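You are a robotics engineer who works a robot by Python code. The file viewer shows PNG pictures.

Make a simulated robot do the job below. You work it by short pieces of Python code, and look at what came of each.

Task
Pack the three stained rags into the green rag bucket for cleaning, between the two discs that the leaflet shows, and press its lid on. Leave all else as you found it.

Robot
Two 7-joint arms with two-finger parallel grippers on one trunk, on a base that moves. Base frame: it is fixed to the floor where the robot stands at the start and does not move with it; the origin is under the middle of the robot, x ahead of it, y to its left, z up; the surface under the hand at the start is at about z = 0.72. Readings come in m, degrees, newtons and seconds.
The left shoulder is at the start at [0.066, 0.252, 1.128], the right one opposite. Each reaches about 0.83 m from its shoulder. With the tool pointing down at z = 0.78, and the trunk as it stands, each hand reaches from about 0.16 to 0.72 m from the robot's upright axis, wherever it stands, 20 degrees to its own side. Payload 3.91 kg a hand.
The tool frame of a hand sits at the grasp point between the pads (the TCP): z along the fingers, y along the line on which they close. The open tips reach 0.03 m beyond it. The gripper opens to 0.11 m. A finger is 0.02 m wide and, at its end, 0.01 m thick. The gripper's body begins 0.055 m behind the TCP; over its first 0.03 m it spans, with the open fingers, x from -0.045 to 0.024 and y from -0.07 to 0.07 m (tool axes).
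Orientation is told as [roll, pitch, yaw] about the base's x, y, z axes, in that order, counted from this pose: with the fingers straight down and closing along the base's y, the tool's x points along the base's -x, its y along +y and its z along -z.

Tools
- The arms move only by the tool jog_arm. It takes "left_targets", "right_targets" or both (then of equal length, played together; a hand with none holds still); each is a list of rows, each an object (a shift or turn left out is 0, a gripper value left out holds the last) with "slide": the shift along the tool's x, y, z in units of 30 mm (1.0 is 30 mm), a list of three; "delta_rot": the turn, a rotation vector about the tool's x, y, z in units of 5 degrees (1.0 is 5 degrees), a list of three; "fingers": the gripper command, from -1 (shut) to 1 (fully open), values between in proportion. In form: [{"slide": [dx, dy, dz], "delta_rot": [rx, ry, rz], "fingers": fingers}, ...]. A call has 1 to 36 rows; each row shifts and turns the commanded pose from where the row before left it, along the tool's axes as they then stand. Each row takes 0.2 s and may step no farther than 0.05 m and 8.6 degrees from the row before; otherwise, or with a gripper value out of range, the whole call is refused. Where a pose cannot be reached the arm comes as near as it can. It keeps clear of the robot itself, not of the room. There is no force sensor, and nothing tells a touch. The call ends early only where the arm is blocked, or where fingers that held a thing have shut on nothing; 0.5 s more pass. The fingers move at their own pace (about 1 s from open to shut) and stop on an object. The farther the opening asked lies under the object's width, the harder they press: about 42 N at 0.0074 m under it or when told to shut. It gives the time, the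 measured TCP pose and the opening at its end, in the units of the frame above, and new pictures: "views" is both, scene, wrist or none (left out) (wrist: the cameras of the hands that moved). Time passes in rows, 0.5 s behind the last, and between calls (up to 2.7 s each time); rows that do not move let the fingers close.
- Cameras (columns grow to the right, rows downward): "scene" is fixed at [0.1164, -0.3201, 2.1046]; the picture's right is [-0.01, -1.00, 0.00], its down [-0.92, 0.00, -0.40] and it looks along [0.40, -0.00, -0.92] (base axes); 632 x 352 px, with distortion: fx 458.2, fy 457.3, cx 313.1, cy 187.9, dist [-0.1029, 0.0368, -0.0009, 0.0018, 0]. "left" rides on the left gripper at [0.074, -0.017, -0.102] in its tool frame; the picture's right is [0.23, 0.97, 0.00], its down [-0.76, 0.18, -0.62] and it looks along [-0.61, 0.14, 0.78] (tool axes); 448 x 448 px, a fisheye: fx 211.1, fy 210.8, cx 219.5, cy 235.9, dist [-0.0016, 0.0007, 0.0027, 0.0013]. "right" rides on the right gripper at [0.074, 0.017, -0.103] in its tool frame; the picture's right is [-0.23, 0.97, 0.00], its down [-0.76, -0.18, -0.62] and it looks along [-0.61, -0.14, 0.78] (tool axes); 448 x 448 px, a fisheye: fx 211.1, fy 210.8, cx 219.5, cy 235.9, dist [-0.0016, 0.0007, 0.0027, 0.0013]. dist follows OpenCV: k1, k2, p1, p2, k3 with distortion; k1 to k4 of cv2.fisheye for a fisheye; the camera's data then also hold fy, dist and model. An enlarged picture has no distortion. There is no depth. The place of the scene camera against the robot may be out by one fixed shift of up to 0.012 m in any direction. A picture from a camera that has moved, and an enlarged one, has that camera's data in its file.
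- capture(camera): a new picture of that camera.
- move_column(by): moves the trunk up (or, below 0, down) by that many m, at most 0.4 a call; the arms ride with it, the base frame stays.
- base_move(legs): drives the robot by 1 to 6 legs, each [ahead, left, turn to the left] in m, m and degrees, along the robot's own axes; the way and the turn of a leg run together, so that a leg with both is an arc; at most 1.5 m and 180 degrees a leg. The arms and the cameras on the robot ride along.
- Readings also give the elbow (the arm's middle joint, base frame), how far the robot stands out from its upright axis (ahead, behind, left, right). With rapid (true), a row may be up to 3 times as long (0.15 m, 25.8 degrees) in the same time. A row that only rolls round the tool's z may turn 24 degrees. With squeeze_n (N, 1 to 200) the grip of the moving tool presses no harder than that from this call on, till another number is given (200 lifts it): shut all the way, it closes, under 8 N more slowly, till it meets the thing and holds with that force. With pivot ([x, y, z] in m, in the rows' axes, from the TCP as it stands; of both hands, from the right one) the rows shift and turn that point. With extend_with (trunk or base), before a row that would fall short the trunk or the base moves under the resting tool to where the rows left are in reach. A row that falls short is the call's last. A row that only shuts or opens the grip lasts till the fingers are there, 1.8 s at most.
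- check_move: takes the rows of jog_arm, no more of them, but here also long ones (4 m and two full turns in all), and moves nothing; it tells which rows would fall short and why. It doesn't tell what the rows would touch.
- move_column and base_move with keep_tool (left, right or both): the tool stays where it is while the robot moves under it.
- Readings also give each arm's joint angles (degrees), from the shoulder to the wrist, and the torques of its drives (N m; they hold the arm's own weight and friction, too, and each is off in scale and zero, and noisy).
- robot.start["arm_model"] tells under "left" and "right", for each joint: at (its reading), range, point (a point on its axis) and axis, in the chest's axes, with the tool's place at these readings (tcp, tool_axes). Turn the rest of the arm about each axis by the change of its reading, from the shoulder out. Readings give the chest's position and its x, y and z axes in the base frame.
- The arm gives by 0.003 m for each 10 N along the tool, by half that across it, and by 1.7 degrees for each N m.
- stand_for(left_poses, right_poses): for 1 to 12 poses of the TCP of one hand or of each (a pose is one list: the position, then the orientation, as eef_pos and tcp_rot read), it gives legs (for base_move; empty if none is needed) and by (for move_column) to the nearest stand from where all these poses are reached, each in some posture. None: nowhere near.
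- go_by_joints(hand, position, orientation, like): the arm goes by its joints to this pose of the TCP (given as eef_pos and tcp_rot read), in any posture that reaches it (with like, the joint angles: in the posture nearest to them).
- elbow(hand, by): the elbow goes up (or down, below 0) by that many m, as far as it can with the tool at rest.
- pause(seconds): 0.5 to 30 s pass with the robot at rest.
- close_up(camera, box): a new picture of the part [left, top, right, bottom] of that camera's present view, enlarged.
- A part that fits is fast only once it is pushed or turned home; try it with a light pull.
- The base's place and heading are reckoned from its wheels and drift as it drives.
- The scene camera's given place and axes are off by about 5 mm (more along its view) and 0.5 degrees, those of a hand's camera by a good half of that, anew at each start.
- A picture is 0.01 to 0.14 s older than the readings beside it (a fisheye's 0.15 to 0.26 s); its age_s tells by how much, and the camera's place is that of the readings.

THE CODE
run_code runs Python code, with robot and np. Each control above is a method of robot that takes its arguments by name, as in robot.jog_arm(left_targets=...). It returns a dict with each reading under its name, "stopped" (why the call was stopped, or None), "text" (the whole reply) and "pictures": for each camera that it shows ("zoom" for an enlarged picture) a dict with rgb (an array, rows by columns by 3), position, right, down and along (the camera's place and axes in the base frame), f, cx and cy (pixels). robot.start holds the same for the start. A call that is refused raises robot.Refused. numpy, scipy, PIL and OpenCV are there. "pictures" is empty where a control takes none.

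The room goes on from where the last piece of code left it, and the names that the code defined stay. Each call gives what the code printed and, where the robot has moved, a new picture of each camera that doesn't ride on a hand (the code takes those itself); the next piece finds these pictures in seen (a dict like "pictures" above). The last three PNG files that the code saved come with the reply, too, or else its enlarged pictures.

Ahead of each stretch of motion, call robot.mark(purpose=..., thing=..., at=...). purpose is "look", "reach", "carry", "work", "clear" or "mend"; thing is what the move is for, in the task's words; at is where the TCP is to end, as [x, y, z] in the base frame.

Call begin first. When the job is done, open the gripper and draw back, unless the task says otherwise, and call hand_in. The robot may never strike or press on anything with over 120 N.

Request:
begin()

```text
The code runs in /workdir/runs/start0.
time: 0.0
left_eef_pos: [0.5069, 0.1911, 0.9757]
left_tcp_rot: [0.0, -0.1, 0.1]
left_finger_gap: 0.11
left_joint angles: [114.4, 40.4, -79.3, 102.6, -90.5, 98.9, -117.9]
left_joint torques: [17.88, -0.54, 9.47, 0.09, -0.01, -0.06, -0.02]
left_elbow: [0.3357, 0.4478, 1.1174]
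right_eef_pos: [0.5502, -0.2348, 0.8768]
right_tcp_rot: [0.1, -0.2, 0.0]
right_finger_gap: 0.1102
right_joint angles: [80.4, 31.2, -43.6, 91.9, 56.9, -112.2, 41.0]
right_joint torques: [17.31, 2.68, 6.19, 4.1, 0.18, -0.05, 0.02]
right_elbow: [0.3115, -0.4065, 0.9656]
trunk travel left (down, up): [-0.391, 0.123]
robot x, y, heading: [0.0021, -0.0018, 0.1]
stands out: [0.602, 0.294, 0.516, 0.487]
chest position: [0.0483, 0.0001, 1.1359]
chest axes: [[0.8862, 0.0, -0.4632], [0.0, 1.0, 0.0], [0.4632, 0.0, 0.8862]]
at 0 s; pictures: scene
```

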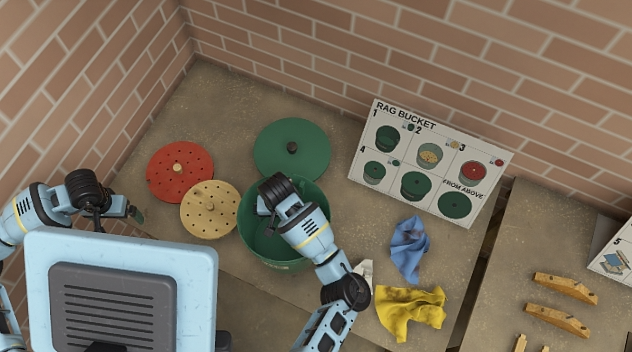

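```python
from PIL import Image
def save(p,name): Image.fromarray(np.asarray(p['rgb']).astype(np.uint8)).save(name)
r=robot.close_up(camera='scene',box=[340,90,520,235]); save(r['pictures']['zoom'],'a.png'); print(r['text'])
r=robot.close_up(camera='scene',box=[130,100,350,290]); save(r['pictures']['zoom'],'b.png')
r=robot.close_up(camera='scene',box=[300,200,480,352]); save(r['pictures']['zoom'],'c.png')
print({k:(v if k!='rgb' else v.shape) for k,v in r['pictures']['zoom'].items()})
print(robot.start['arm_model'])
print(robot.start.keys())
print({k:(v if k!='rgb' else v.shape) for k,v in robot.start['pictures']['scene'].items()})
```

```text
2.37 times; it has an f, cx and cy of its own
{'position': array([ 0.1164, -0.3201,  2.1046]), 'right': array([-0.005, -1.   ,  0.   ]), 'down': array([-0.9181,  0.0046, -0.3963]), 'along': array([ 0.3963, -0.002 , -0.9181]), 'f': 1027.0, 'cx': 139.3, 'cy': -27.2, 'age_s': 0.121, 'rgb': (351, 632, 3)}
{'left': {'at': [114.41, 40.35, -79.34, 102.63, -90.51, 98.89, -117.93], 'range': [[-66.0, 170.0], [-23.0, 147.0], [-147.0, 147.0], [2.0, 144.0], [-164.0, 164.0], [-115.0, 115.0], [-172.0, 172.0]], 'point': [[0.02, 0.182, 0.0], [0.02, 0.252, 0.0], [0.0893, 0.3166, 0.0314], [0.266, 0.445, 0.1178], [0.323, 0.3733, 0.1644], [0.3938, 0.1911, 0.238], [0.4193, 0.191, 0.1893]], 'axis': [[0.0, -1.0, 0.0], [-0.4133, 0.0, 0.9106], [-0.6939, -0.6475, -0.315], [0.5153, -0.141, -0.8453], [-0.339, 0.8724, -0.3522], [0.7825, 0.4693, 0.4093], [-0.4636, 0.0003, 0.886]], 'slides': [False, False, False, False, False, False, False], 'tcp': [0.4819, 0.191, 0.0697], 'tool_axes': [[-0.886, -0.001, -0.4636], [-0.0007, 1.0, -0.0007], [0.4636, -0.0003, -0.886]]}, 'right': {'at': [80.39, 31.17, -43.58, 91.94, 56.89, -112.22, 40.95], 'range': [[-66.0, 170.0], [-23.0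, 147.0], [-147.0, 147.0], [2.0, 144.0], [-164.0, 164.0], [-115.0, 115.0], [-172.0, 172.0]], 'point': [[0.02, -0.182, 0.0], [0.02, -0.252, 0.0], [0.1042, -0.3037, -0.0143], [0.3149, -0.4066, -0.0279], [0.3843, -0.3618, 0.0333], [0.477, -0.235, 0.171], [0.5026, -0.2351, 0.1223]], 'axis': [[0.0, -1.0, 0.0], [-0.1669, 0.0, -0.986], [0.8436, -0.5177, -0.1428], [-0.2547, -0.6199, 0.7422], [0.4438, 0.607, 0.6592], [0.5805, -0.7552, 0.3045], [0.4641, -0.0004, -0.8858]], 'slides': [False, False, False, False, False, False, False], 'tcp': [0.5652, -0.2351, 0.0027], 'tool_axes': [[-0.8858, -0.0002, -0.4641], [0.0, 1.0, -0.0004], [0.4641, -0.0004, -0.8858]]}}
dict_keys(['stopped', 'text', 'time', 'left_eef_pos', 'left_tcp_rot', 'left_finger_gap', 'left_joint angles', 'left_joint torques', 'left_elbow', 'right_eef_pos', 'right_tcp_rot', 'right_finger_gap', 'right_joint angles', 'right_joint torques', 'right_elbow', 'trunk travel left (down, up)', 'robot x, y, heading', 'stands out', 'chest position', 'chest axes', 'pictures', 'arm_model'])
{'position': array([ 0.1164, -0.3201,  2.1046]), 'right': array([-0.005, -1.   ,  0.   ]), 'down': array([-0.9181,  0.0046, -0.3963]), 'along': array([ 0.3963, -0.002 , -0.9181]), 'f': 458.2, 'cx': 313.1, 'cy': 187.9, 'fy': 457.3, 'dist': array([-0.1029,  0.0368, -0.0009,  0.0018,  0.    ]), 'model': 'radial', 'age_s': 0.121, 'rgb': (352, 632, 3)}
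at 0 s; pictures: a.png, b.png, c.png
```

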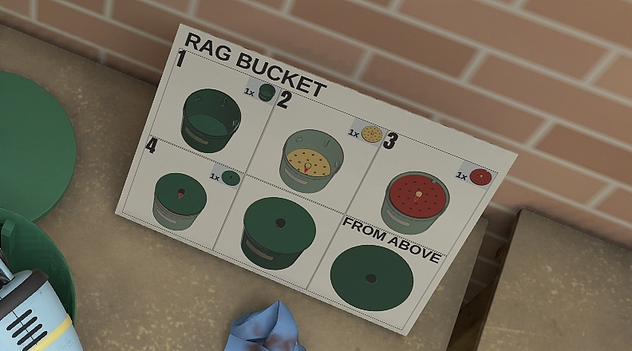

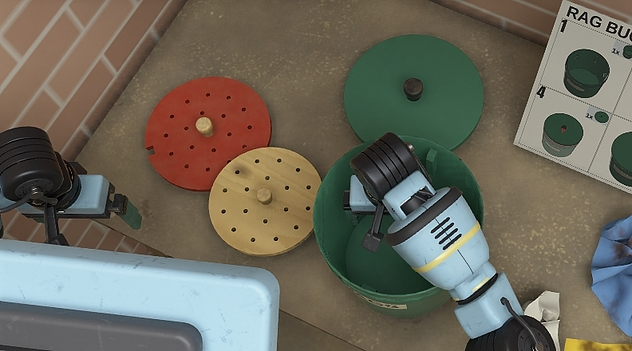

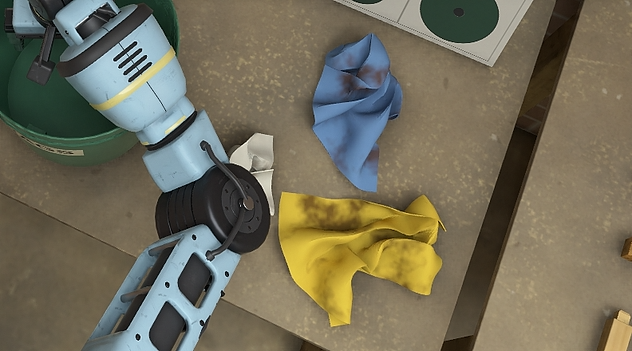

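```python
def zoom(cam,box,name):
    r=robot.close_up(camera=cam,box=box); p=r['pictures']['zoom']; save(p,name); return p
z1=zoom('scene',[365,115,460,175],'a.png')
z2=zoom('scene',[425,140,520,198],'b.png')
z3=zoom('scene',[348,145,443,205],'c.png')
```

```text
at 0 s; pictures: a.png, b.png, c.png
```

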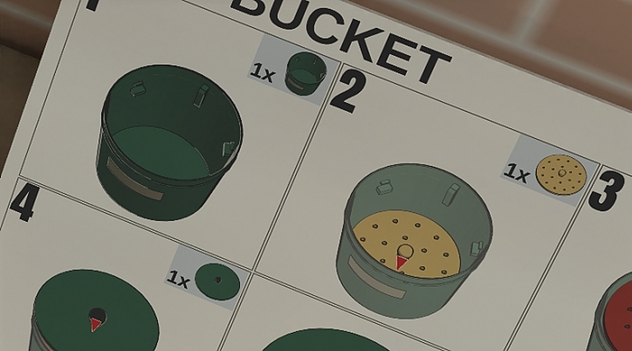

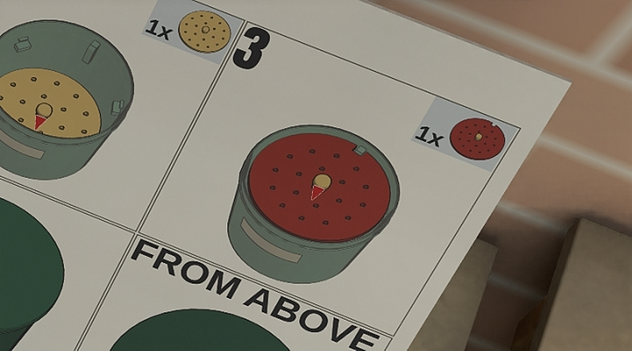

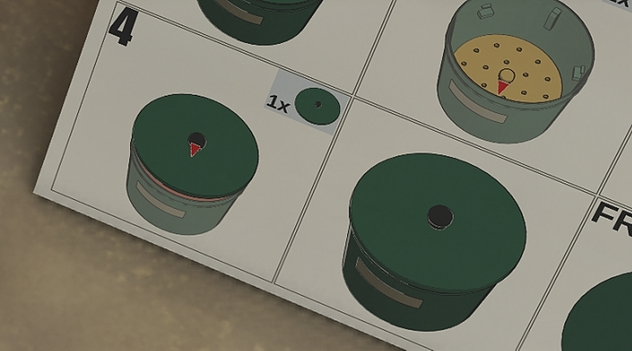

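```python
def cap(cam,name=None,scale=2):
    r=robot.capture(camera=cam); p=r['pictures'][cam]
    if name:
        im=Image.fromarray(np.asarray(p['rgb']).astype(np.uint8)); im.resize((im.width*scale,im.height*scale),Image.LANCZOS).save(name)
    return p
L0=cap('left','a.png'); R0=cap('right','b.png'); S0=cap('scene','c.png')
print({k:v for k,v in L0.items() if k!='rgb'})
print({k:v for k,v in R0.items() if k!='rgb'})
```

```text
{'position': array([0.4344, 0.1737, 1.0761]), 'right': array([-2.277e-01,  9.737e-01, -2.000e-04]), 'down': array([0.7618, 0.1783, 0.6228]), 'along': array([ 0.6065,  0.1416, -0.7823]), 'f': 211.1, 'cx': 219.5, 'cy': 235.9, 'fy': 210.8, 'dist': array([-0.0016,  0.0007,  0.0027,  0.0013]), 'model': 'fisheye', 'age_s': 0.236}
{'position': array([ 0.4762, -0.2178,  0.9791]), 'right': array([2.256e-01, 9.742e-01, 4.000e-04]), 'down': array([ 0.7609, -0.1765,  0.6244]), 'along': array([ 0.6084, -0.1406, -0.7811]), 'f': 211.1, 'cx': 219.5, 'cy': 235.9, 'fy': 210.8, 'dist': array([-0.0016,  0.0007,  0.0027,  0.0013]), 'model': 'fisheye', 'age_s': 0.16}
at 0 s; pictures: a.png, b.png, c.png
```

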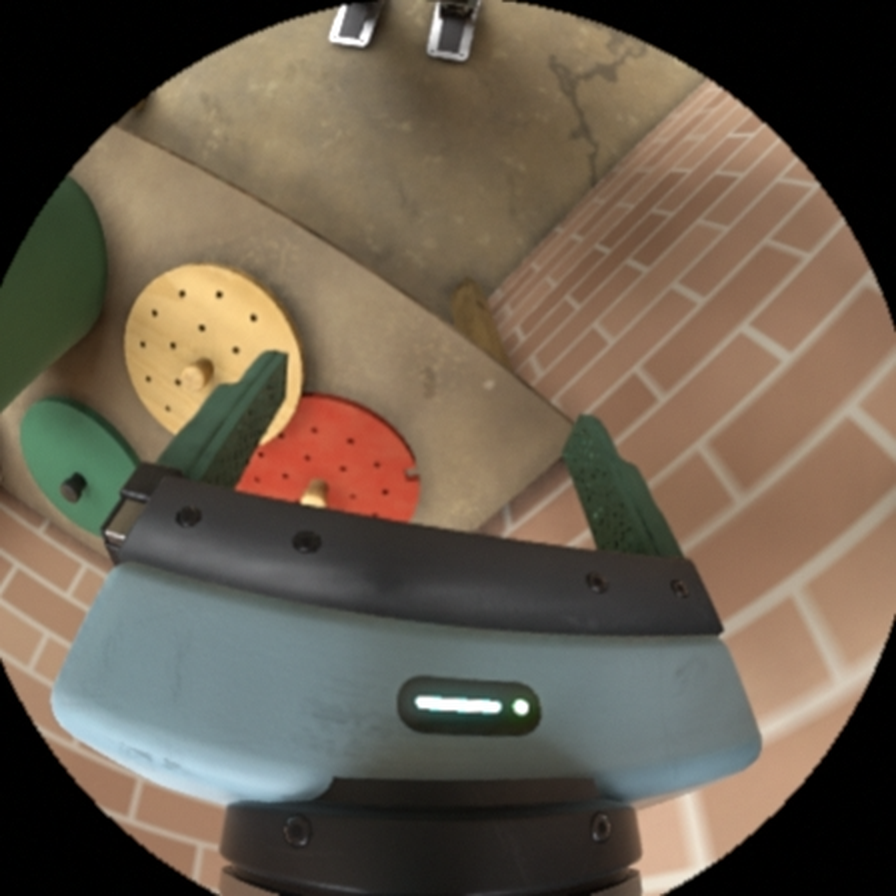

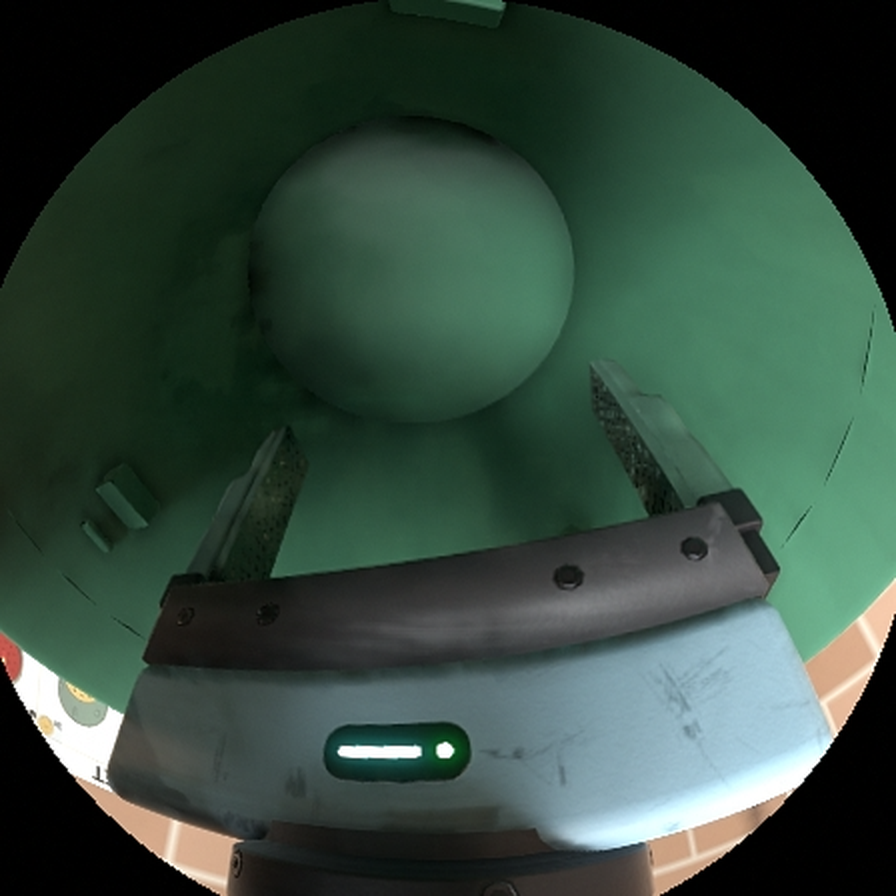

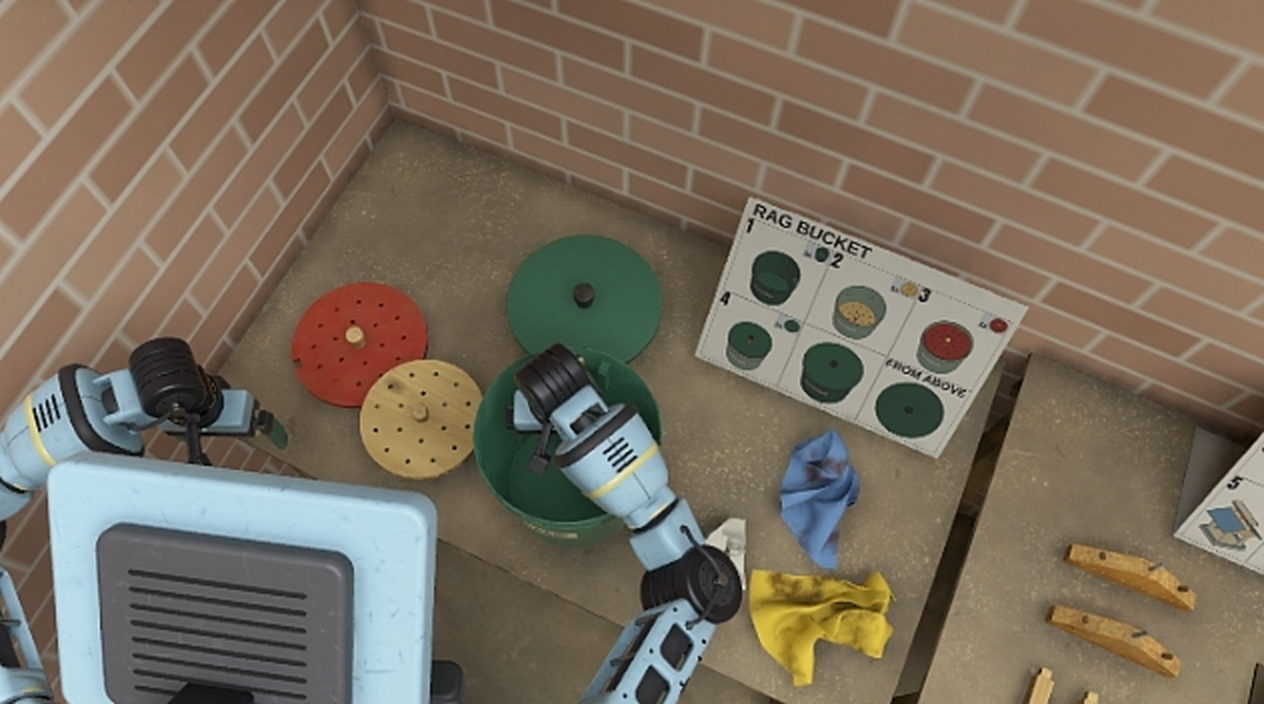

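```python
import cv2
from scipy.spatial.transform import Rotation as Rot
from scipy.optimize import least_squares
def ray(p,uv):
    uv=np.array(uv,float).reshape(-1,1,2)
    K=np.array([[p['f'],0,p['cx']],[0,p.get('fy',p['f']),p['cy']],[0,0,1]])
    m=p.get('model')
    if m=='fisheye':
        xy=(uv.reshape(-1,2)-[p['cx'],p['cy']])/[K[0,0],K[1,1]]
        td=np.linalg.norm(xy,axis=1); t=td.copy(); k=p['dist']
        for _ in range(30): t=td/(1+k[0]*t**2+k[1]*t**4+k[2]*t**6+k[3]*t**8)
        c=np.c_[xy/np.maximum(td,1e-9)[:,None]*np.sin(t)[:,None],np.cos(t)]
    else:
        d=np.array(p['dist'],float) if 'dist' in p and p['dist'] is not None else np.zeros(5)
        xy=cv2.undistortPoints(uv,K,d).reshape(-1,2); c=np.c_[xy,np.ones(len(xy))]
    M=np.array([p['right'],p['down'],p['along']])
    d=c@M; d/=np.linalg.norm(d,axis=1)[:,None]
    return d
def hit(p,uv,z):
    d=ray(p,uv); o=np.array(p['position']); P=o+d*((z-o[2])/d[:,2])[:,None]
    return P[0] if len(P)==1 else P
def proj(p,P):
    P=np.array(P,float).reshape(-1,3); M=np.array([p['right'],p['down'],p['along']])
    c=(P-p['position'])@M.T
    if p.get('model')=='fisheye':
        r=np.linalg.norm(c[:,:2],axis=1); t=np.arctan2(r,c[:,2]); k=p['dist']
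        td=t*(1+k[0]*t**2+k[1]*t**4+k[2]*t**6+k[3]*t**8); xy=c[:,:2]/r[:,None]*td[:,None]
    else:
        x=c[:,0]/c[:,2]; y=c[:,1]/c[:,2]
        if p.get('dist') is not None:
            k1,k2,p1,p2,k3=p['dist']; r2=x*x+y*y; s=1+k1*r2+k2*r2**2+k3*r2**3
            x,y=x*s+2*p1*x*y+p2*(r2+2*x*x), y*s+p1*(r2+2*y*y)+2*p2*x*y
        xy=np.c_[x,y]
    uv=xy*[p['f'],p.get('fy',p['f'])]+[p['cx'],p['cy']]
    return uv[0] if len(uv)==1 else uv
def tri(*obs):
    A=np.zeros((3,3)); b=np.zeros(3); L=[]
    for p,uv in obs:
        d=ray(p,uv)[0]; o=np.array(p['position']); M=np.eye(3)-np.outer(d,d); A+=M; b+=M@o; L.append((M,o))
    X=np.linalg.solve(A,b); return X,[round(float(np.linalg.norm(M@(X-o))),4) for M,o in L]
np.set_printoptions(precision=4,suppress=True)
Zs1=zoom('scene',[135,135,255,245],'a.png')
Zl1=zoom('left',[50,120,220,290],'b.png')
Zs2=zoom('scene',[230,110,340,280],'c.png')
for z in (Zs1,Zl1,Zs2): print({k:(v if k!='rgb' else v.shape) for k,v in z.items()})
```

```text
{'position': array([ 0.1164, -0.3201,  2.1046]), 'right': array([-0.005, -1.   ,  0.   ]), 'down': array([-0.9181,  0.0046, -0.3963]), 'along': array([ 0.3963, -0.002 , -0.9181]), 'f': 1433.2, 'cx': 690.9, 'cy': 168.4, 'age_s': 0.121, 'rgb': (351, 632, 3)}
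{'position': array([0.4344, 0.1737, 1.0761]), 'right': array([-0.2277,  0.9737, -0.0002]), 'down': array([0.7618, 0.1783, 0.6228]), 'along': array([ 0.6065,  0.1416, -0.7823]), 'f': 370.7, 'cx': 446.9, 'cy': 313.6, 'age_s': 0.236, 'rgb': (448, 448, 3)}
{'position': array([ 0.1164, -0.3201,  2.1046]), 'right': array([-0.005, -1.   ,  0.   ]), 'down': array([-0.9181,  0.0046, -0.3963]), 'along': array([ 0.3963, -0.002 , -0.9181]), 'f': 936.7, 'cx': 374.0, 'cy': 160.6, 'age_s': 0.121, 'rgb': (351, 632, 3)}
at 0 s; pictures: a.png, b.png, c.png
```

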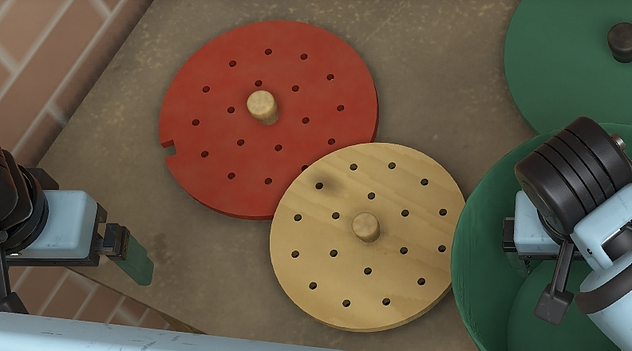

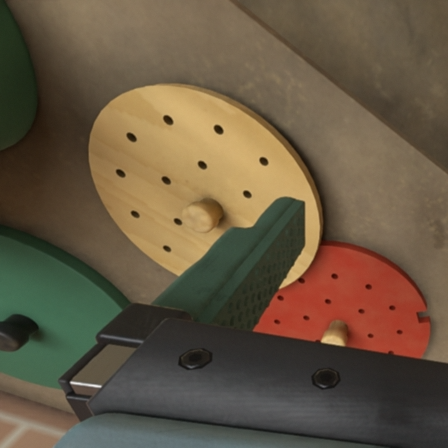

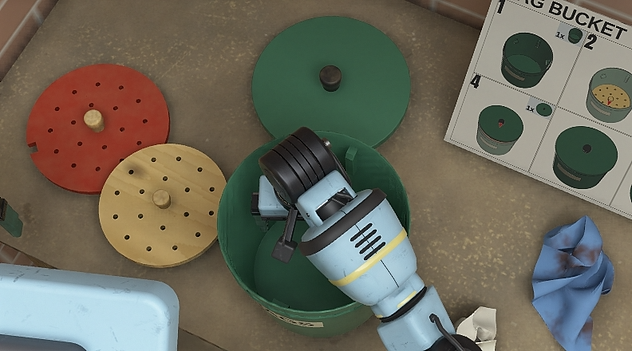

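```python
so=[(353,167), (392,165), (424,182), (443,212), (442,249), (422,282), (386,301), (346,303), (313,286), (295,254), (297,217), (319,185)]
si=[(371,196), (405,213), (403,250), (367,271), (334,253), (336,215)]
lo=[(166,248),(135,214),(120,173),(131,137),(168,120),(219,129),(263,161)]
li=[(178,221),(166,180),(202,165),(247,194)]
for k in range(12):
    res=[tri((Zs1,so[(k+i)%12]),(Zl1,l)) for i,l in enumerate(lo)]
    e=np.mean([r[1][0] for r in res])
    if e<0.012: print(k,e,np.array([r[0] for r in res]))
for k in range(6):
    res=[tri((Zs1,si[(k+i)%6]),(Zl1,l)) for i,l in enumerate(li)]
    e=np.mean([r[1][0] for r in res])
    if e<0.008: print(k,e,np.array([r[0] for r in res]))
print('wood knob',tri((Zs1,(365,225)),(Zl1,(199,217))))
print('red knob',tri((Zs1,(260,103)),(Zl1,(333,339))))
print('lid knob',tri((Zs2,(329.5,74)),(L0,(70/2,493/2))))
```

```text
2 0.006942857142857144 [[ 0.677  -0.0532  0.7537]
 [ 0.6449 -0.0737  0.7532]
 [ 0.6053 -0.0747  0.755 ]
 [ 0.5708 -0.0567  0.756 ]
 [ 0.5499 -0.0231  0.7593]
 [ 0.5472  0.0155  0.7613]
 [ 0.5638  0.0484  0.7636]]
3 0.01042857142857143 [[ 0.6685 -0.065   0.7372]
 [ 0.6226 -0.0703  0.7562]
 [ 0.5792 -0.0578  0.7746]
 [ 0.5477 -0.0295  0.7921]
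 [ 0.5339  0.0048  0.8043]
 [ 0.5408  0.0365  0.8064]
 [ 0.5691  0.0587  0.7942]]
1 0.007599999999999999 [[ 0.6432 -0.0358  0.7541]
 [ 0.6027 -0.0365  0.7569]
 [ 0.5804 -0.0026  0.7598]
 [ 0.599   0.0313  0.7588]]
wood knob (array([ 0.621 , -0.0022,  0.7775]), [0.0084, 0.0084])
red knob (array([0.7638, 0.1172, 0.7564]), [0.0128, 0.0128])
lid knob (array([ 0.8399, -0.2552,  0.7634]), [0.0086, 0.0086])
at 0 s; pictures: none, as the robot has not moved
```

```python
for n,uv in dict(edge1=(275,455),edge2=(440,540),edge3=(780,704),corner=(215,365),cornerback=(393,118),backR=(1000,370),blue=(820,495),yellow=(820,620),white=(725,550),leafL=(697,355),leafR=(935,458)).items():
    print(n,hit(S0,np.array(uv)/2,0.72))
# left cam table corner and edge
for uv in [(572,422),(300,230),(120,125),(475,527)]:
    print(hit(L0,np.array(uv)/2,0.72))
# bucket bottom from right cam
pts=np.array([(410,116),(300,153),(250,250),(265,335),(330,402),(420,422),(510,392),(567,315),(570,230),(520,153)])/2
def circ(P):
    P=np.array(P)[:,:2]; A=np.c_[2*P,np.ones(len(P))]; s=np.linalg.lstsq(A,(P**2).sum(1),rcond=None)[0]; c=s[:2]; r=np.sqrt(s[2]+c@c); return c,r,np.std(np.linalg.norm(P-c,axis=1)-r)
print(circ(hit(R0,pts,0.725)))
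Zs3=zoom('scene',[225,165,345,280],'a.png')
zoom('right',[0,180,150,330],'b.png')
zoom('right',[150,0,300,100],'c.png')
print({k:v for k,v in Zs3.items() if k!='rgb'})
```

```text
edge1 [0.5773 0.2444 0.72  ]
edge2 [ 0.4395 -0.0349  0.72  ]
edge3 [ 0.1953 -0.5423  0.72  ]
corner [0.7372 0.3727 0.72  ]
cornerback [1.2522 0.1191 0.72  ]
backR [ 0.7213 -0.9489  0.72  ]
blue [ 0.5087 -0.6255  0.72  ]
yellow [ 0.3152 -0.6098  0.72  ]
white [ 0.4229 -0.4725  0.72  ]
leafL [ 0.7512 -0.441   0.72  ]
leafR [ 0.5678 -0.8166  0.72  ]
[0.6162 0.3556 0.72  ]
[0.4878 0.0682 0.72  ]
[ 0.3902 -0.1285  0.72  ]
[0.7841 0.3003 0.72  ]
(array([ 0.5272, -0.2486]), np.float64(0.10158862786457347), np.float64(0.0006302791258921541))
{'position': array([ 0.1164, -0.3201,  2.1046]), 'right': array([-0.005, -1.   ,  0.   ]), 'down': array([-0.9181,  0.0046, -0.3963]), 'along': array([ 0.3963, -0.002 , -0.9181]), 'f': 1385.0, 'cx': 401.9, 'cy': 69.5, 'age_s': 0.121}
at 0 s; pictures: a.png, b.png, c.png
```

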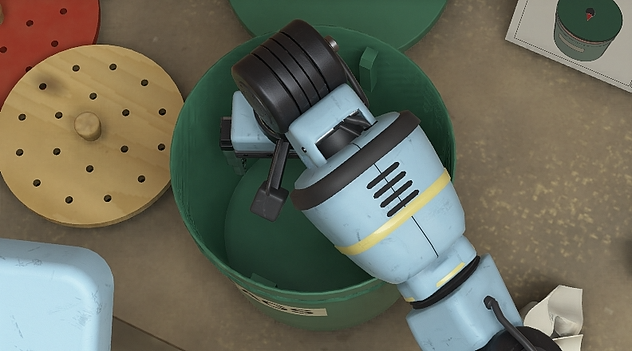

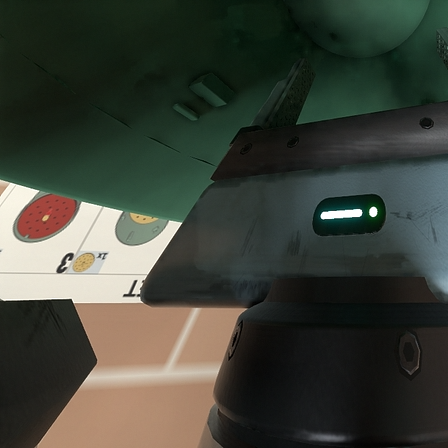

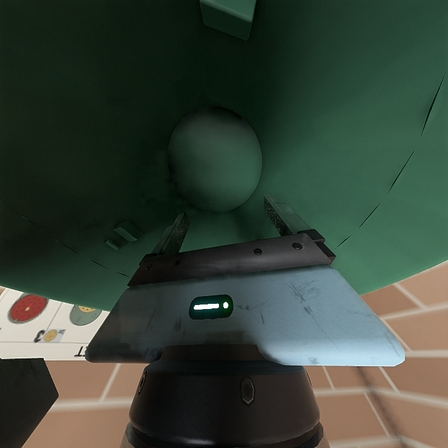

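```python
c0=np.array([0.5272,-0.2486])
def cyl(p,uv,c,r):
    d=ray(p,uv); o=np.array(p['position']); out=[]
    for v in d:
        a=v[:2]@v[:2]; b=2*v[:2]@(o[:2]-c); cc=(o[:2]-c)@(o[:2]-c)-r*r
        t=(-b+np.sqrt(b*b-4*a*cc))/(2*a); P=o+t*v; out.append([*P,np.degrees(np.arctan2(P[1]-c[1],P[0]-c[0]))])
    return np.array(out)
print('rim',cyl(R0,np.array([(3,635),(60,677),(120,710),(777,665),(820,643),(868,614)])/2,c0,0.127))
print('seam',cyl(R0,np.array([(20,525),(75,587),(125,625),(795,528),(838,455),(867,360)])/2,c0,0.122))
print('lug',cyl(R0,np.array([(97,490),(125,463),(157,503),(135,530),(83,523),(110,550)])/2,c0,0.115))
print('lug2',cyl(R0,np.array([(392,12),(500,27)])/2,c0,0.105))
rim=[(171,170),(180,113),(215,62),(360,34),(410,59),(442,98),(456,150),(186,225),(225,272),(300,298),(360,289)]
for z in (0.88,0.9,0.92,0.94): print(z,circ(hit(Zs3,rim,z)))
print(hit(L0,[(177,22),(225,29)],0.05))
for ps in ([[0.84,-0.255,0.76,0,0,-25]],[[0.84,-0.255,0.76,0,0,-25],[0.76,0.115,0.75,0,0,-25],[0.62,0,0.76,0,0,-25],[0.527,-0.249,0.76,0,0,-25],[0.527,-0.249,1.0,0,0,-25]]):
    print(robot.stand_for(left_poses=ps)['text'])
print(robot.stand_for(left_poses=ps,right_poses=[[0.51,-0.625,0.74,0,0,-25],[0.315,-0.61,0.74,0,0,-25],[0.527,-0.249,1.1,0,0,-25],[0.527,-0.249,0.85,0,0,-25],[0.42,-0.47,0.74,0,0,-25]])['text'])
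print(robot.check_move(right_targets=[{'slide':[0,0,-1]}]*8)['text'])
zoom('left',[140,0,280,100],'a.png')
```

```text
rim [[  0.5318  -0.3755   0.9515 -87.9368]
 [  0.5573  -0.372    0.9513 -76.3067]
 [  0.5818  -0.3632   0.9504 -64.5195]
 [  0.5965  -0.1422   0.9462  56.9147]
 [  0.5825  -0.1343   0.9491  64.1929]
 [  0.5662  -0.1277   0.9523  72.1111]]
seam [[  0.5135  -0.3698   0.9191 -96.4321]
 [  0.5447  -0.3693   0.9198 -81.7313]
 [  0.569   -0.3632   0.9194 -69.958 ]
 [  0.567   -0.1333   0.9183  70.9413]
 [  0.5414  -0.1274   0.9183  83.3302]
 [  0.5142  -0.1273   0.9178  96.1132]]
lug [[  0.5276  -0.3636   0.8864 -89.8077]
 [  0.53    -0.3636   0.8665 -88.6017]
 [  0.5528  -0.3607   0.867  -77.1409]
 [  0.5509  -0.3611   0.8853 -78.1178]
 [  0.531   -0.3635   0.9011 -88.1202]
 [  0.5463  -0.362    0.9005 -80.4548]]
lug2 [[  0.4269  -0.2175   0.8694 162.7452]
 [  0.4372  -0.1945   0.8712 148.991 ]]
0.88 (array([ 0.5569, -0.2391]), np.float64(0.1346422004062519), np.float64(0.0011107193317123072))
0.9 (array([ 0.5497, -0.2405]), np.float64(0.13244324237250757), np.float64(0.0010925792152381415))
0.92 (array([ 0.5425, -0.2418]), np.float64(0.1302442843387607), np.float64(0.0010744390987640037))
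0.94 (array([ 0.5353, -0.2431]), np.float64(0.1280453263050166), np.float64(0.0010562989822898252))
[[ 0.1124 -0.0917  0.05  ]
 [ 0.1125  0.1225  0.05  ]]
legs: [[0.3, -0.225, 0.0], [0.0, 0.0, -15.0]]
by: 0.0
legs: [[0.225, -0.15, 0.0], [0.0, 0.0, -30.0]]
by: 0.0
legs: [[0.225, -0.15, 0.0], [0.0, 0.0, -30.0]]
by: 0.0
every row is in reach
at 0 s; pictures: scene, a.png
```

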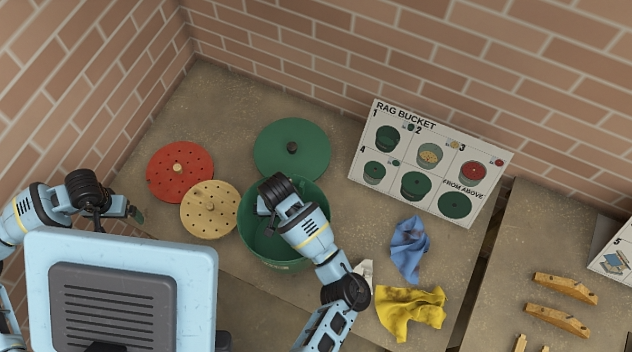

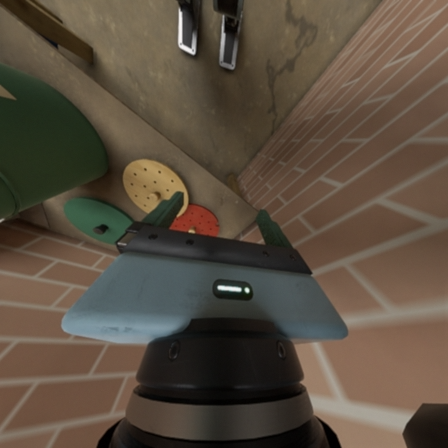

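```python
robot.mark(purpose='reach',thing='wooden disc (right hand first out of the rag bucket)',at=[0.55,-0.235,1.0])
r=robot.move_column(by=0.12); print(r['text'])
L1=cap('left','a.png'); R1=cap('right','b.png')
```

```text
time: 2.0
left_eef_pos: [0.5082, 0.1901, 1.0933]
left_tcp_rot: [-0.1, 0.4, 0.0]
left_finger_gap: 0.11
left_joint angles: [92.0, 33.6, -77.1, 86.5, -95.0, 99.5, -128.1]
left_joint torques: [19.25, -0.25, 9.34, 0.89, 0.07, 0.04, 0.01]
left_elbow: [0.2979, 0.4116, 1.2361]
right_eef_pos: [0.5501, -0.2361, 0.9945]
right_tcp_rot: [0.1, 0.1, 0.0]
right_finger_gap: 0.1102
right_joint angles: [63.2, 21.4, -38.1, 73.1, 45.8, -110.3, 28.2]
right_joint torques: [18.68, 1.12, 5.15, 5.07, 0.24, -0.1, -0.01]
right_elbow: [0.2808, -0.3545, 1.0988]
trunk travel left (down, up): [-0.511, 0.003]
robot x, y, heading: [0.0021, -0.0018, 0.1]
stands out: [0.601, 0.28, 0.486, 0.435]
chest position: [-0.0135, -0.0002, 1.2606]
chest axes: [[0.9911, 0.0, -0.1332], [0.0, 1.0, 0.0001], [0.1332, -0.0001, 0.9911]]
at 2 s; pictures: scene, a.png, b.png
```

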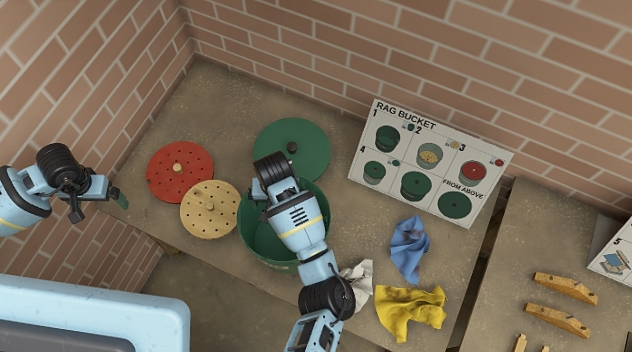

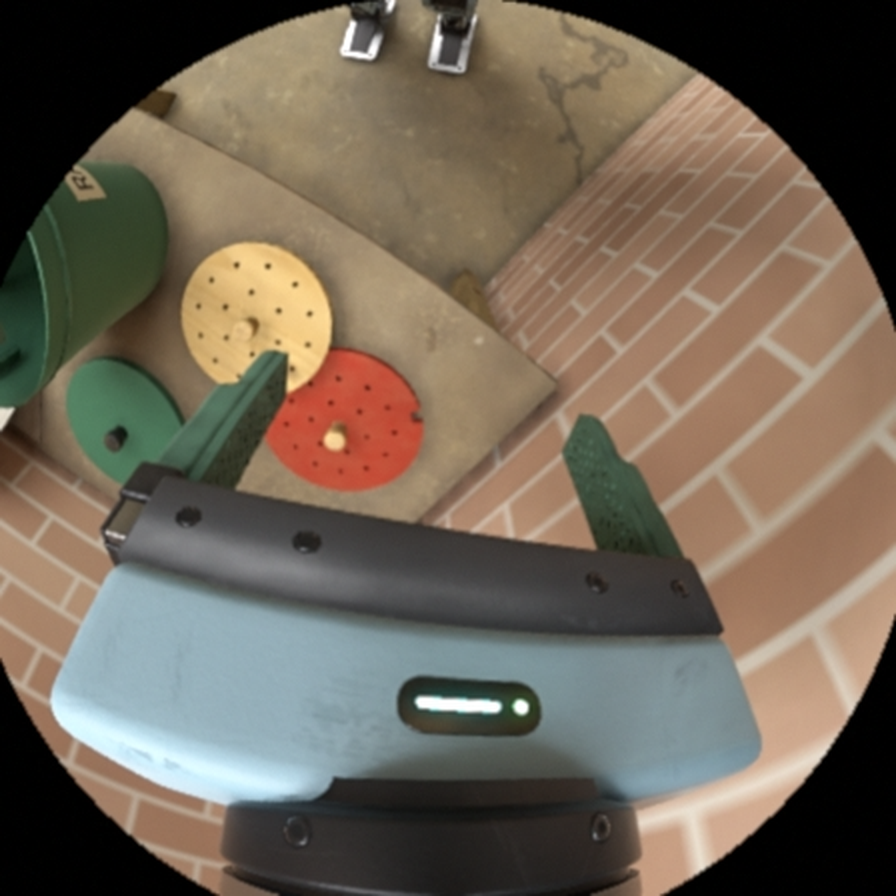

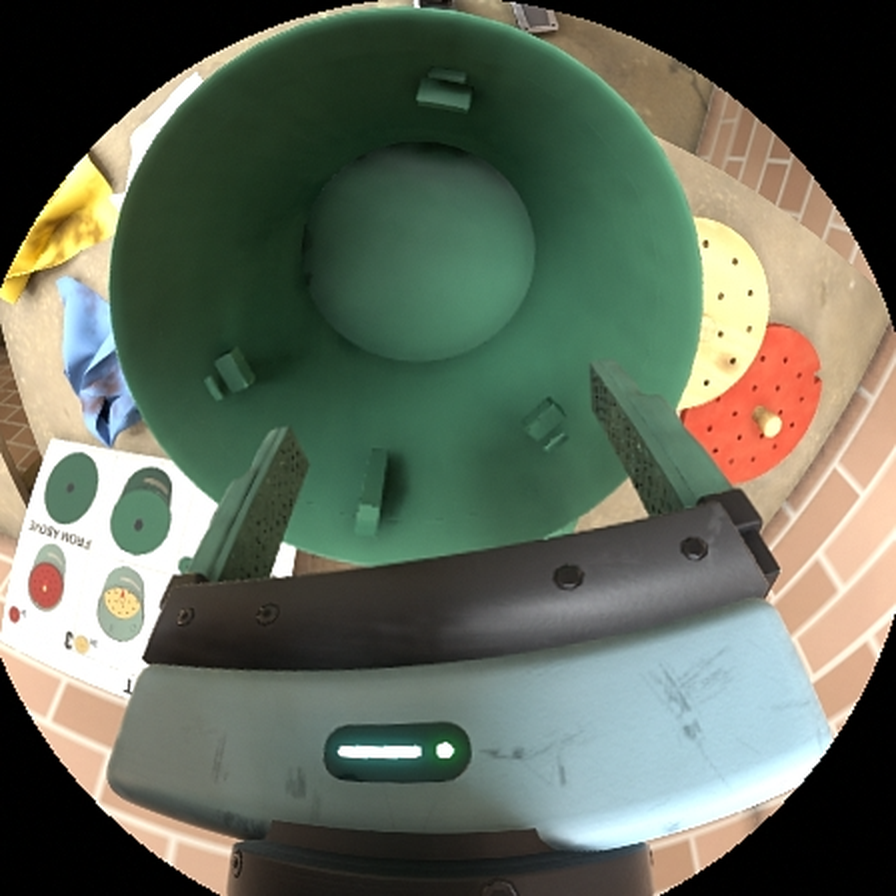

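```python
def zoom(cam,box,name=None,scale=2):
    r=robot.close_up(camera=cam,box=box); p=r['pictures']['zoom']
    if name:
        im=Image.fromarray(np.asarray(p['rgb']).astype(np.uint8)); im.resize((im.width*scale,im.height*scale),Image.LANCZOS).save(name)
    return p
Zr1=zoom('right',[95,160,215,280],'a.png')
Zr2=zoom('right',[185,15,265,95],'b.png')
Zl2=zoom('left',[85,115,220,250],'c.png')
pts=np.array([(420,142),(345,168),(305,235),(312,295),(355,345),(420,361),(490,338),(530,280),(528,212),(480,157)])/2
pts0=np.array([(410,116),(300,153),(250,250),(265,335),(330,402),(420,422),(510,392),(567,315),(570,230),(520,153)])/2
for z in (0.72,0.725,0.73,0.74): print(z,circ(hit(R1,pts,z)),circ(hit(R0,pts0,z)))
print(tri((R0,(97/2,490/2)),(R1,(216/2,362/2))),tri((R0,(135/2,530/2)),(R1,(236/2,393/2))))
```

```text
0.72 (array([ 0.5337, -0.2495]), np.float64(0.10334649629911531), np.float64(0.0007464682756626403)) (array([ 0.5282, -0.2492]), np.float64(0.10358761700004157), np.float64(0.0006426813125488281))
0.725 (array([ 0.5329, -0.2491]), np.float64(0.10198200598621661), np.float64(0.000736612607908961)) (array([ 0.5272, -0.2486]), np.float64(0.10158862786457347), np.float64(0.0006302791258921541))
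0.73 (array([ 0.5322, -0.2486]), np.float64(0.10061751567331446), np.float64(0.0007267569401552928)) (array([ 0.5262, -0.248 ]), np.float64(0.09958963872910324), np.float64(0.00061787693923548))
0.74 (array([ 0.5307, -0.2478]), np.float64(0.09788853504751321), np.float64(0.0007070456046479666)) (array([ 0.5242, -0.2467]), np.float64(0.09559166045816254), np.float64(0.0005930725659221401))
(array([ 0.531 , -0.368 ,  0.8833]), [0.0017, 0.0017]) (array([ 0.5552, -0.366 ,  0.8816]), [0.0016, 0.0016])
at 2 s; pictures: a.png, b.png, c.png
```

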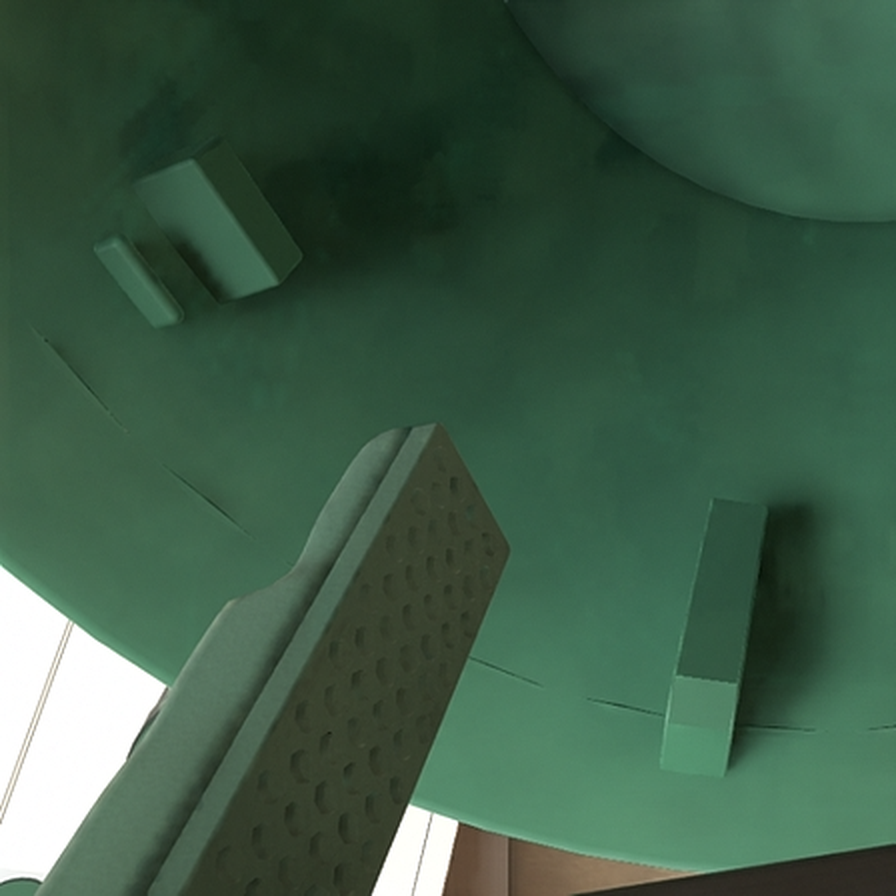

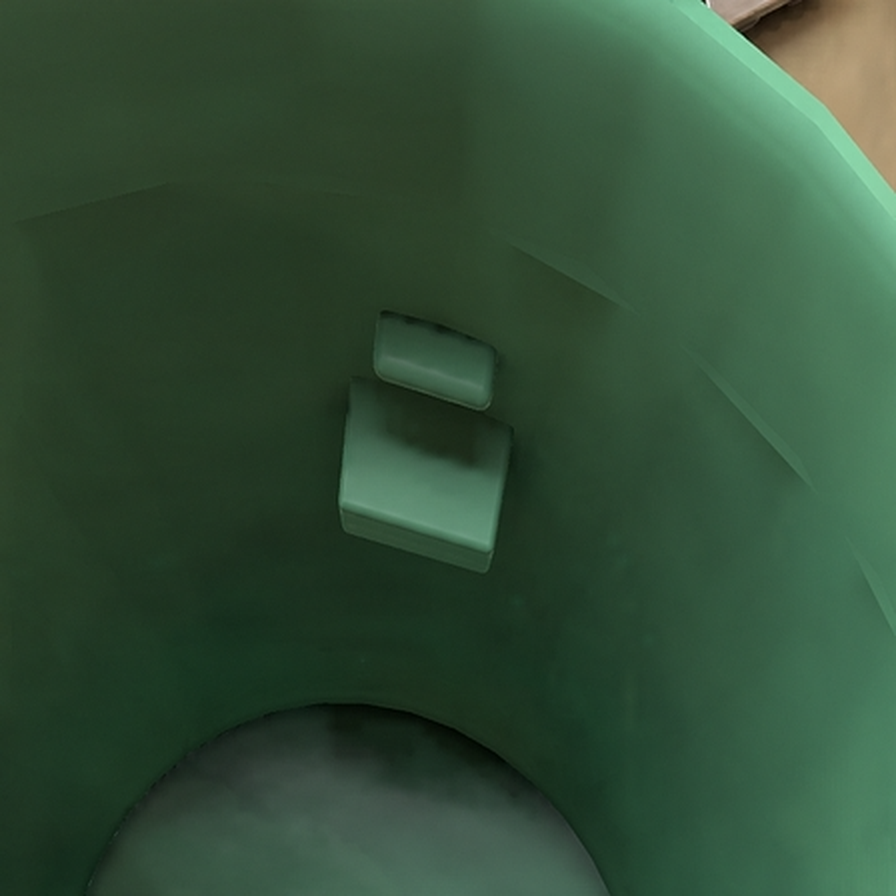

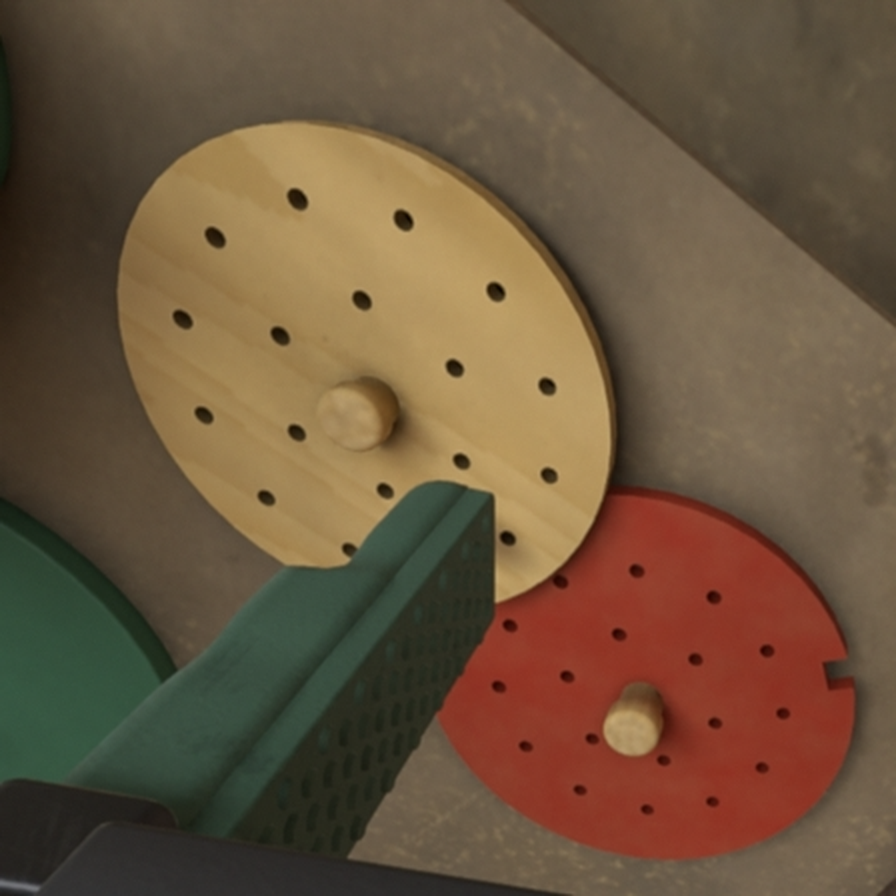

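```python
wo=np.array([(266,497),(204,415),(183,319),(215,237),(297,199),(403,219),(496,291),(547,386),(549,475),(508,538)])/2
wi=np.array([(296,432),(280,335),(362,300),(455,368),(461,461),(385,490)])/2
for a,b in zip(lo,wo): print(tri((Zl1,a),(Zl2,b)), hit(Zl1,a,0.735)-hit(Zl2,b,0.735))
print(circ(hit(Zl2,wo,0.735)),circ(hit(Zl2,wi,0.735)))
Zr3=zoom('right',[335,100,425,245],'a.png')
Zs4=zoom('scene',[320,205,470,350],'b.png')
print({k:v for k,v in Zr3.items() if k!='rgb'})
```

```text
(array([ 0.6617, -0.0475,  0.7615]), [0.0002, 0.0002]) [ 0.005  -0.0053 -0.    ]
(array([ 0.632 , -0.0681,  0.7598]), [0.0001, 0.0001]) [ 0.0044 -0.0049  0.    ]
(array([ 0.5943, -0.0686,  0.7618]), [0.0001, 0.0001]) [ 0.004  -0.0054  0.    ]
(array([ 0.5619, -0.0521,  0.7612]), [0.0003, 0.0003]) [ 0.0035 -0.0047 -0.    ]
(array([ 0.5424, -0.0215,  0.7604]), [0.0003, 0.0003]) [ 0.0031 -0.0038  0.    ]
(array([0.5406, 0.0152, 0.7593]), [0.0003, 0.0003]) [ 0.0028 -0.0028  0.    ]
(array([0.5551, 0.0505, 0.7674]), [0.0001, 0.0001]) [ 0.0034 -0.0037  0.    ]
(array([ 0.6201, -0.0099]), np.float64(0.07560970181094939), np.float64(0.0001060445435717642)) (array([ 0.6201, -0.0101]), np.float64(0.040292764196222186), np.float64(0.00013707076223166446))
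{'position': array([ 0.4781, -0.2178,  1.0987]), 'right': array([0.2283, 0.9736, 0.0012]), 'down': array([ 0.7615, -0.1793,  0.623 ]), 'along': array([ 0.6067, -0.1413, -0.7823]), 'f': 202.8, 'cx': 13.0, 'cy': 434.7, 'age_s': 0.189}
at 2 s; pictures: a.png, b.png
```

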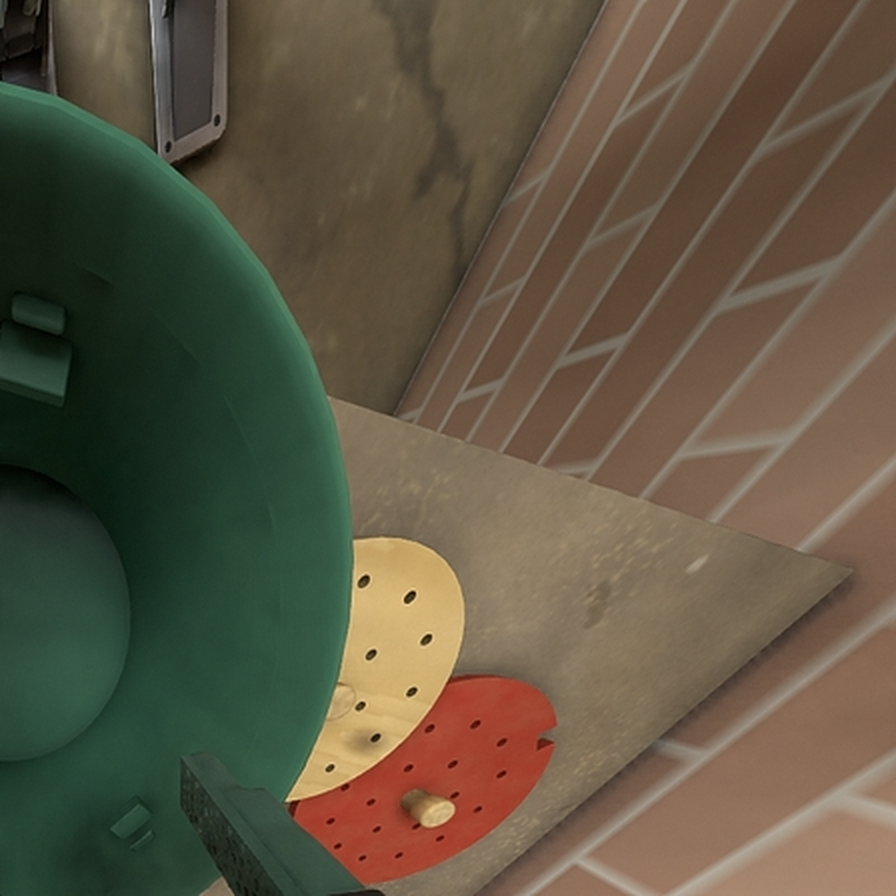

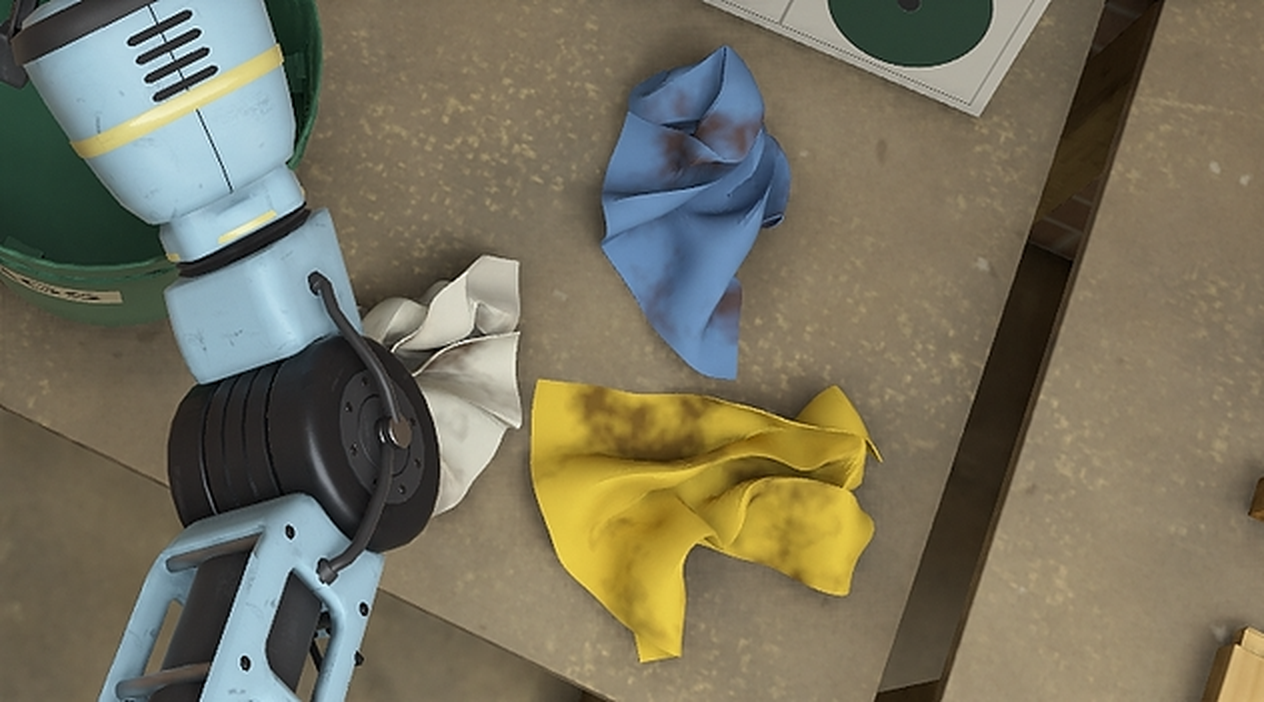

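```python
ro=np.array([(363,581),(409,597),(426,639),(412,692),(375,738)])/2
for a,b in zip(ro,wo[5:]): print(tri((Zr3,a),(Zl2,b)))
print('wood knob',tri((Zr3,(338/2,702/2)),(Zl2,(351/2,419/2))))
print('red knob',tri((Zr3,(434/2,812/2)),(Zl2,(631/2,734/2))))
for a,b in [((476,724),(714,597)),((502,742),(767,651)),((502,774),(783,713)),((478,809),(762,767)),((430,728),(637,571))]:
    print('red hole',tri((Zr3,np.array(a)/2),(Zl2,np.array(b)/2)))
rim1=np.array([(420,8),(290,36),(190,108),(130,190),(109,290),(125,380),(170,455),(220,502),(330,556),(400,564),(540,538),(600,497),(680,405),(703,290),(685,190),(620,97),(520,28)])/2
rim0=np.array([(3,635),(60,677),(120,710),(777,665),(820,643),(868,614)])/2
for z in (0.94,0.945,0.95,0.955): print(z,circ(hit(R1,rim1,z)))
AM=robot.start['arm_model']
def fk(h,q,full=False):
    m=AM[h]; R=np.eye(3); t=np.zeros(3); pts=[]
    for i in range(7):
        p=np.array(m['point'][i]); a=np.array(m['axis'][i]); a=a/np.linalg.norm(a)
        pts.append(R@p+t)
        Ri=Rot.from_rotvec(a*np.radians(q[i]-m['at'][i])).as_matrix()
        t=R@(p-Ri@p)+t; R=R@Ri
    P=R@np.array(m['tcp'])+t; A=R@np.array(m['tool_axes']).T
    return P,A,np.array(pts)
def chest(r): return np.array(r['chest position']),np.array(r['chest axes']).T
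T0=np.diag([-1.,1,-1])
def rotm(rpy): return Rot.from_euler('xyz',rpy,degrees=True).as_matrix()@T0
def rpy(A): return Rot.from_matrix(A@T0).as_euler('xyz',degrees=True)
last=r
for h in ('left','right'):
    cp,cR=chest(r); P,A,pts=fk(h,r[h+'_joint angles']); print(cp+cR@P,rpy(cR@A),cp+cR@pts[3])
```

```text
(array([0.5474, 0.0102, 0.7467]), [0.0039, 0.0039])
(array([0.565 , 0.0445, 0.7473]), [0.004, 0.004])
(array([0.5969, 0.0651, 0.7486]), [0.0041, 0.0041])
(array([0.6354, 0.0669, 0.7496]), [0.0049, 0.0049])
(array([0.67  , 0.0491, 0.7488]), [0.0054, 0.0054])
wood knob (array([ 0.6197, -0.0051,  0.7728]), [0.0048, 0.0048])
red knob (array([0.7538, 0.1134, 0.7631]), [0.0043, 0.0043])
red hole (array([0.6847, 0.1429, 0.7355]), [0.0049, 0.0049])
red hole (array([0.7082, 0.1725, 0.7361]), [0.0049, 0.0049])
red hole (array([0.7427, 0.1862, 0.7371]), [0.0053, 0.0053])
red hole (array([0.7801, 0.1806, 0.7371]), [0.0057, 0.0057])
red hole (array([0.6799, 0.1053, 0.7346]), [0.0049, 0.0049])
0.94 (array([ 0.5355, -0.2509]), np.float64(0.1347403829017983), np.float64(0.0015310776168800063))
0.945 (array([ 0.5337, -0.2499]), np.float64(0.13049525426595082), np.float64(0.001482839506707359))
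0.95 (array([ 0.5319, -0.2489]), np.float64(0.12625012563010182), np.float64(0.0014346013965346946))
0.955 (array([ 0.5301, -0.2478]), np.float64(0.1220049969942561), np.float64(0.0013863632863620465))
[0.5086 0.1906 1.0933] [-0.1527  0.3255 -0.0877] [0.2989 0.4116 1.2358]
[ 0.5509 -0.2354  0.9949] [0.081  0.108  0.0579] [ 0.2807 -0.3564  1.0983]
at 2 s; pictures: none, as the robot has not moved
```

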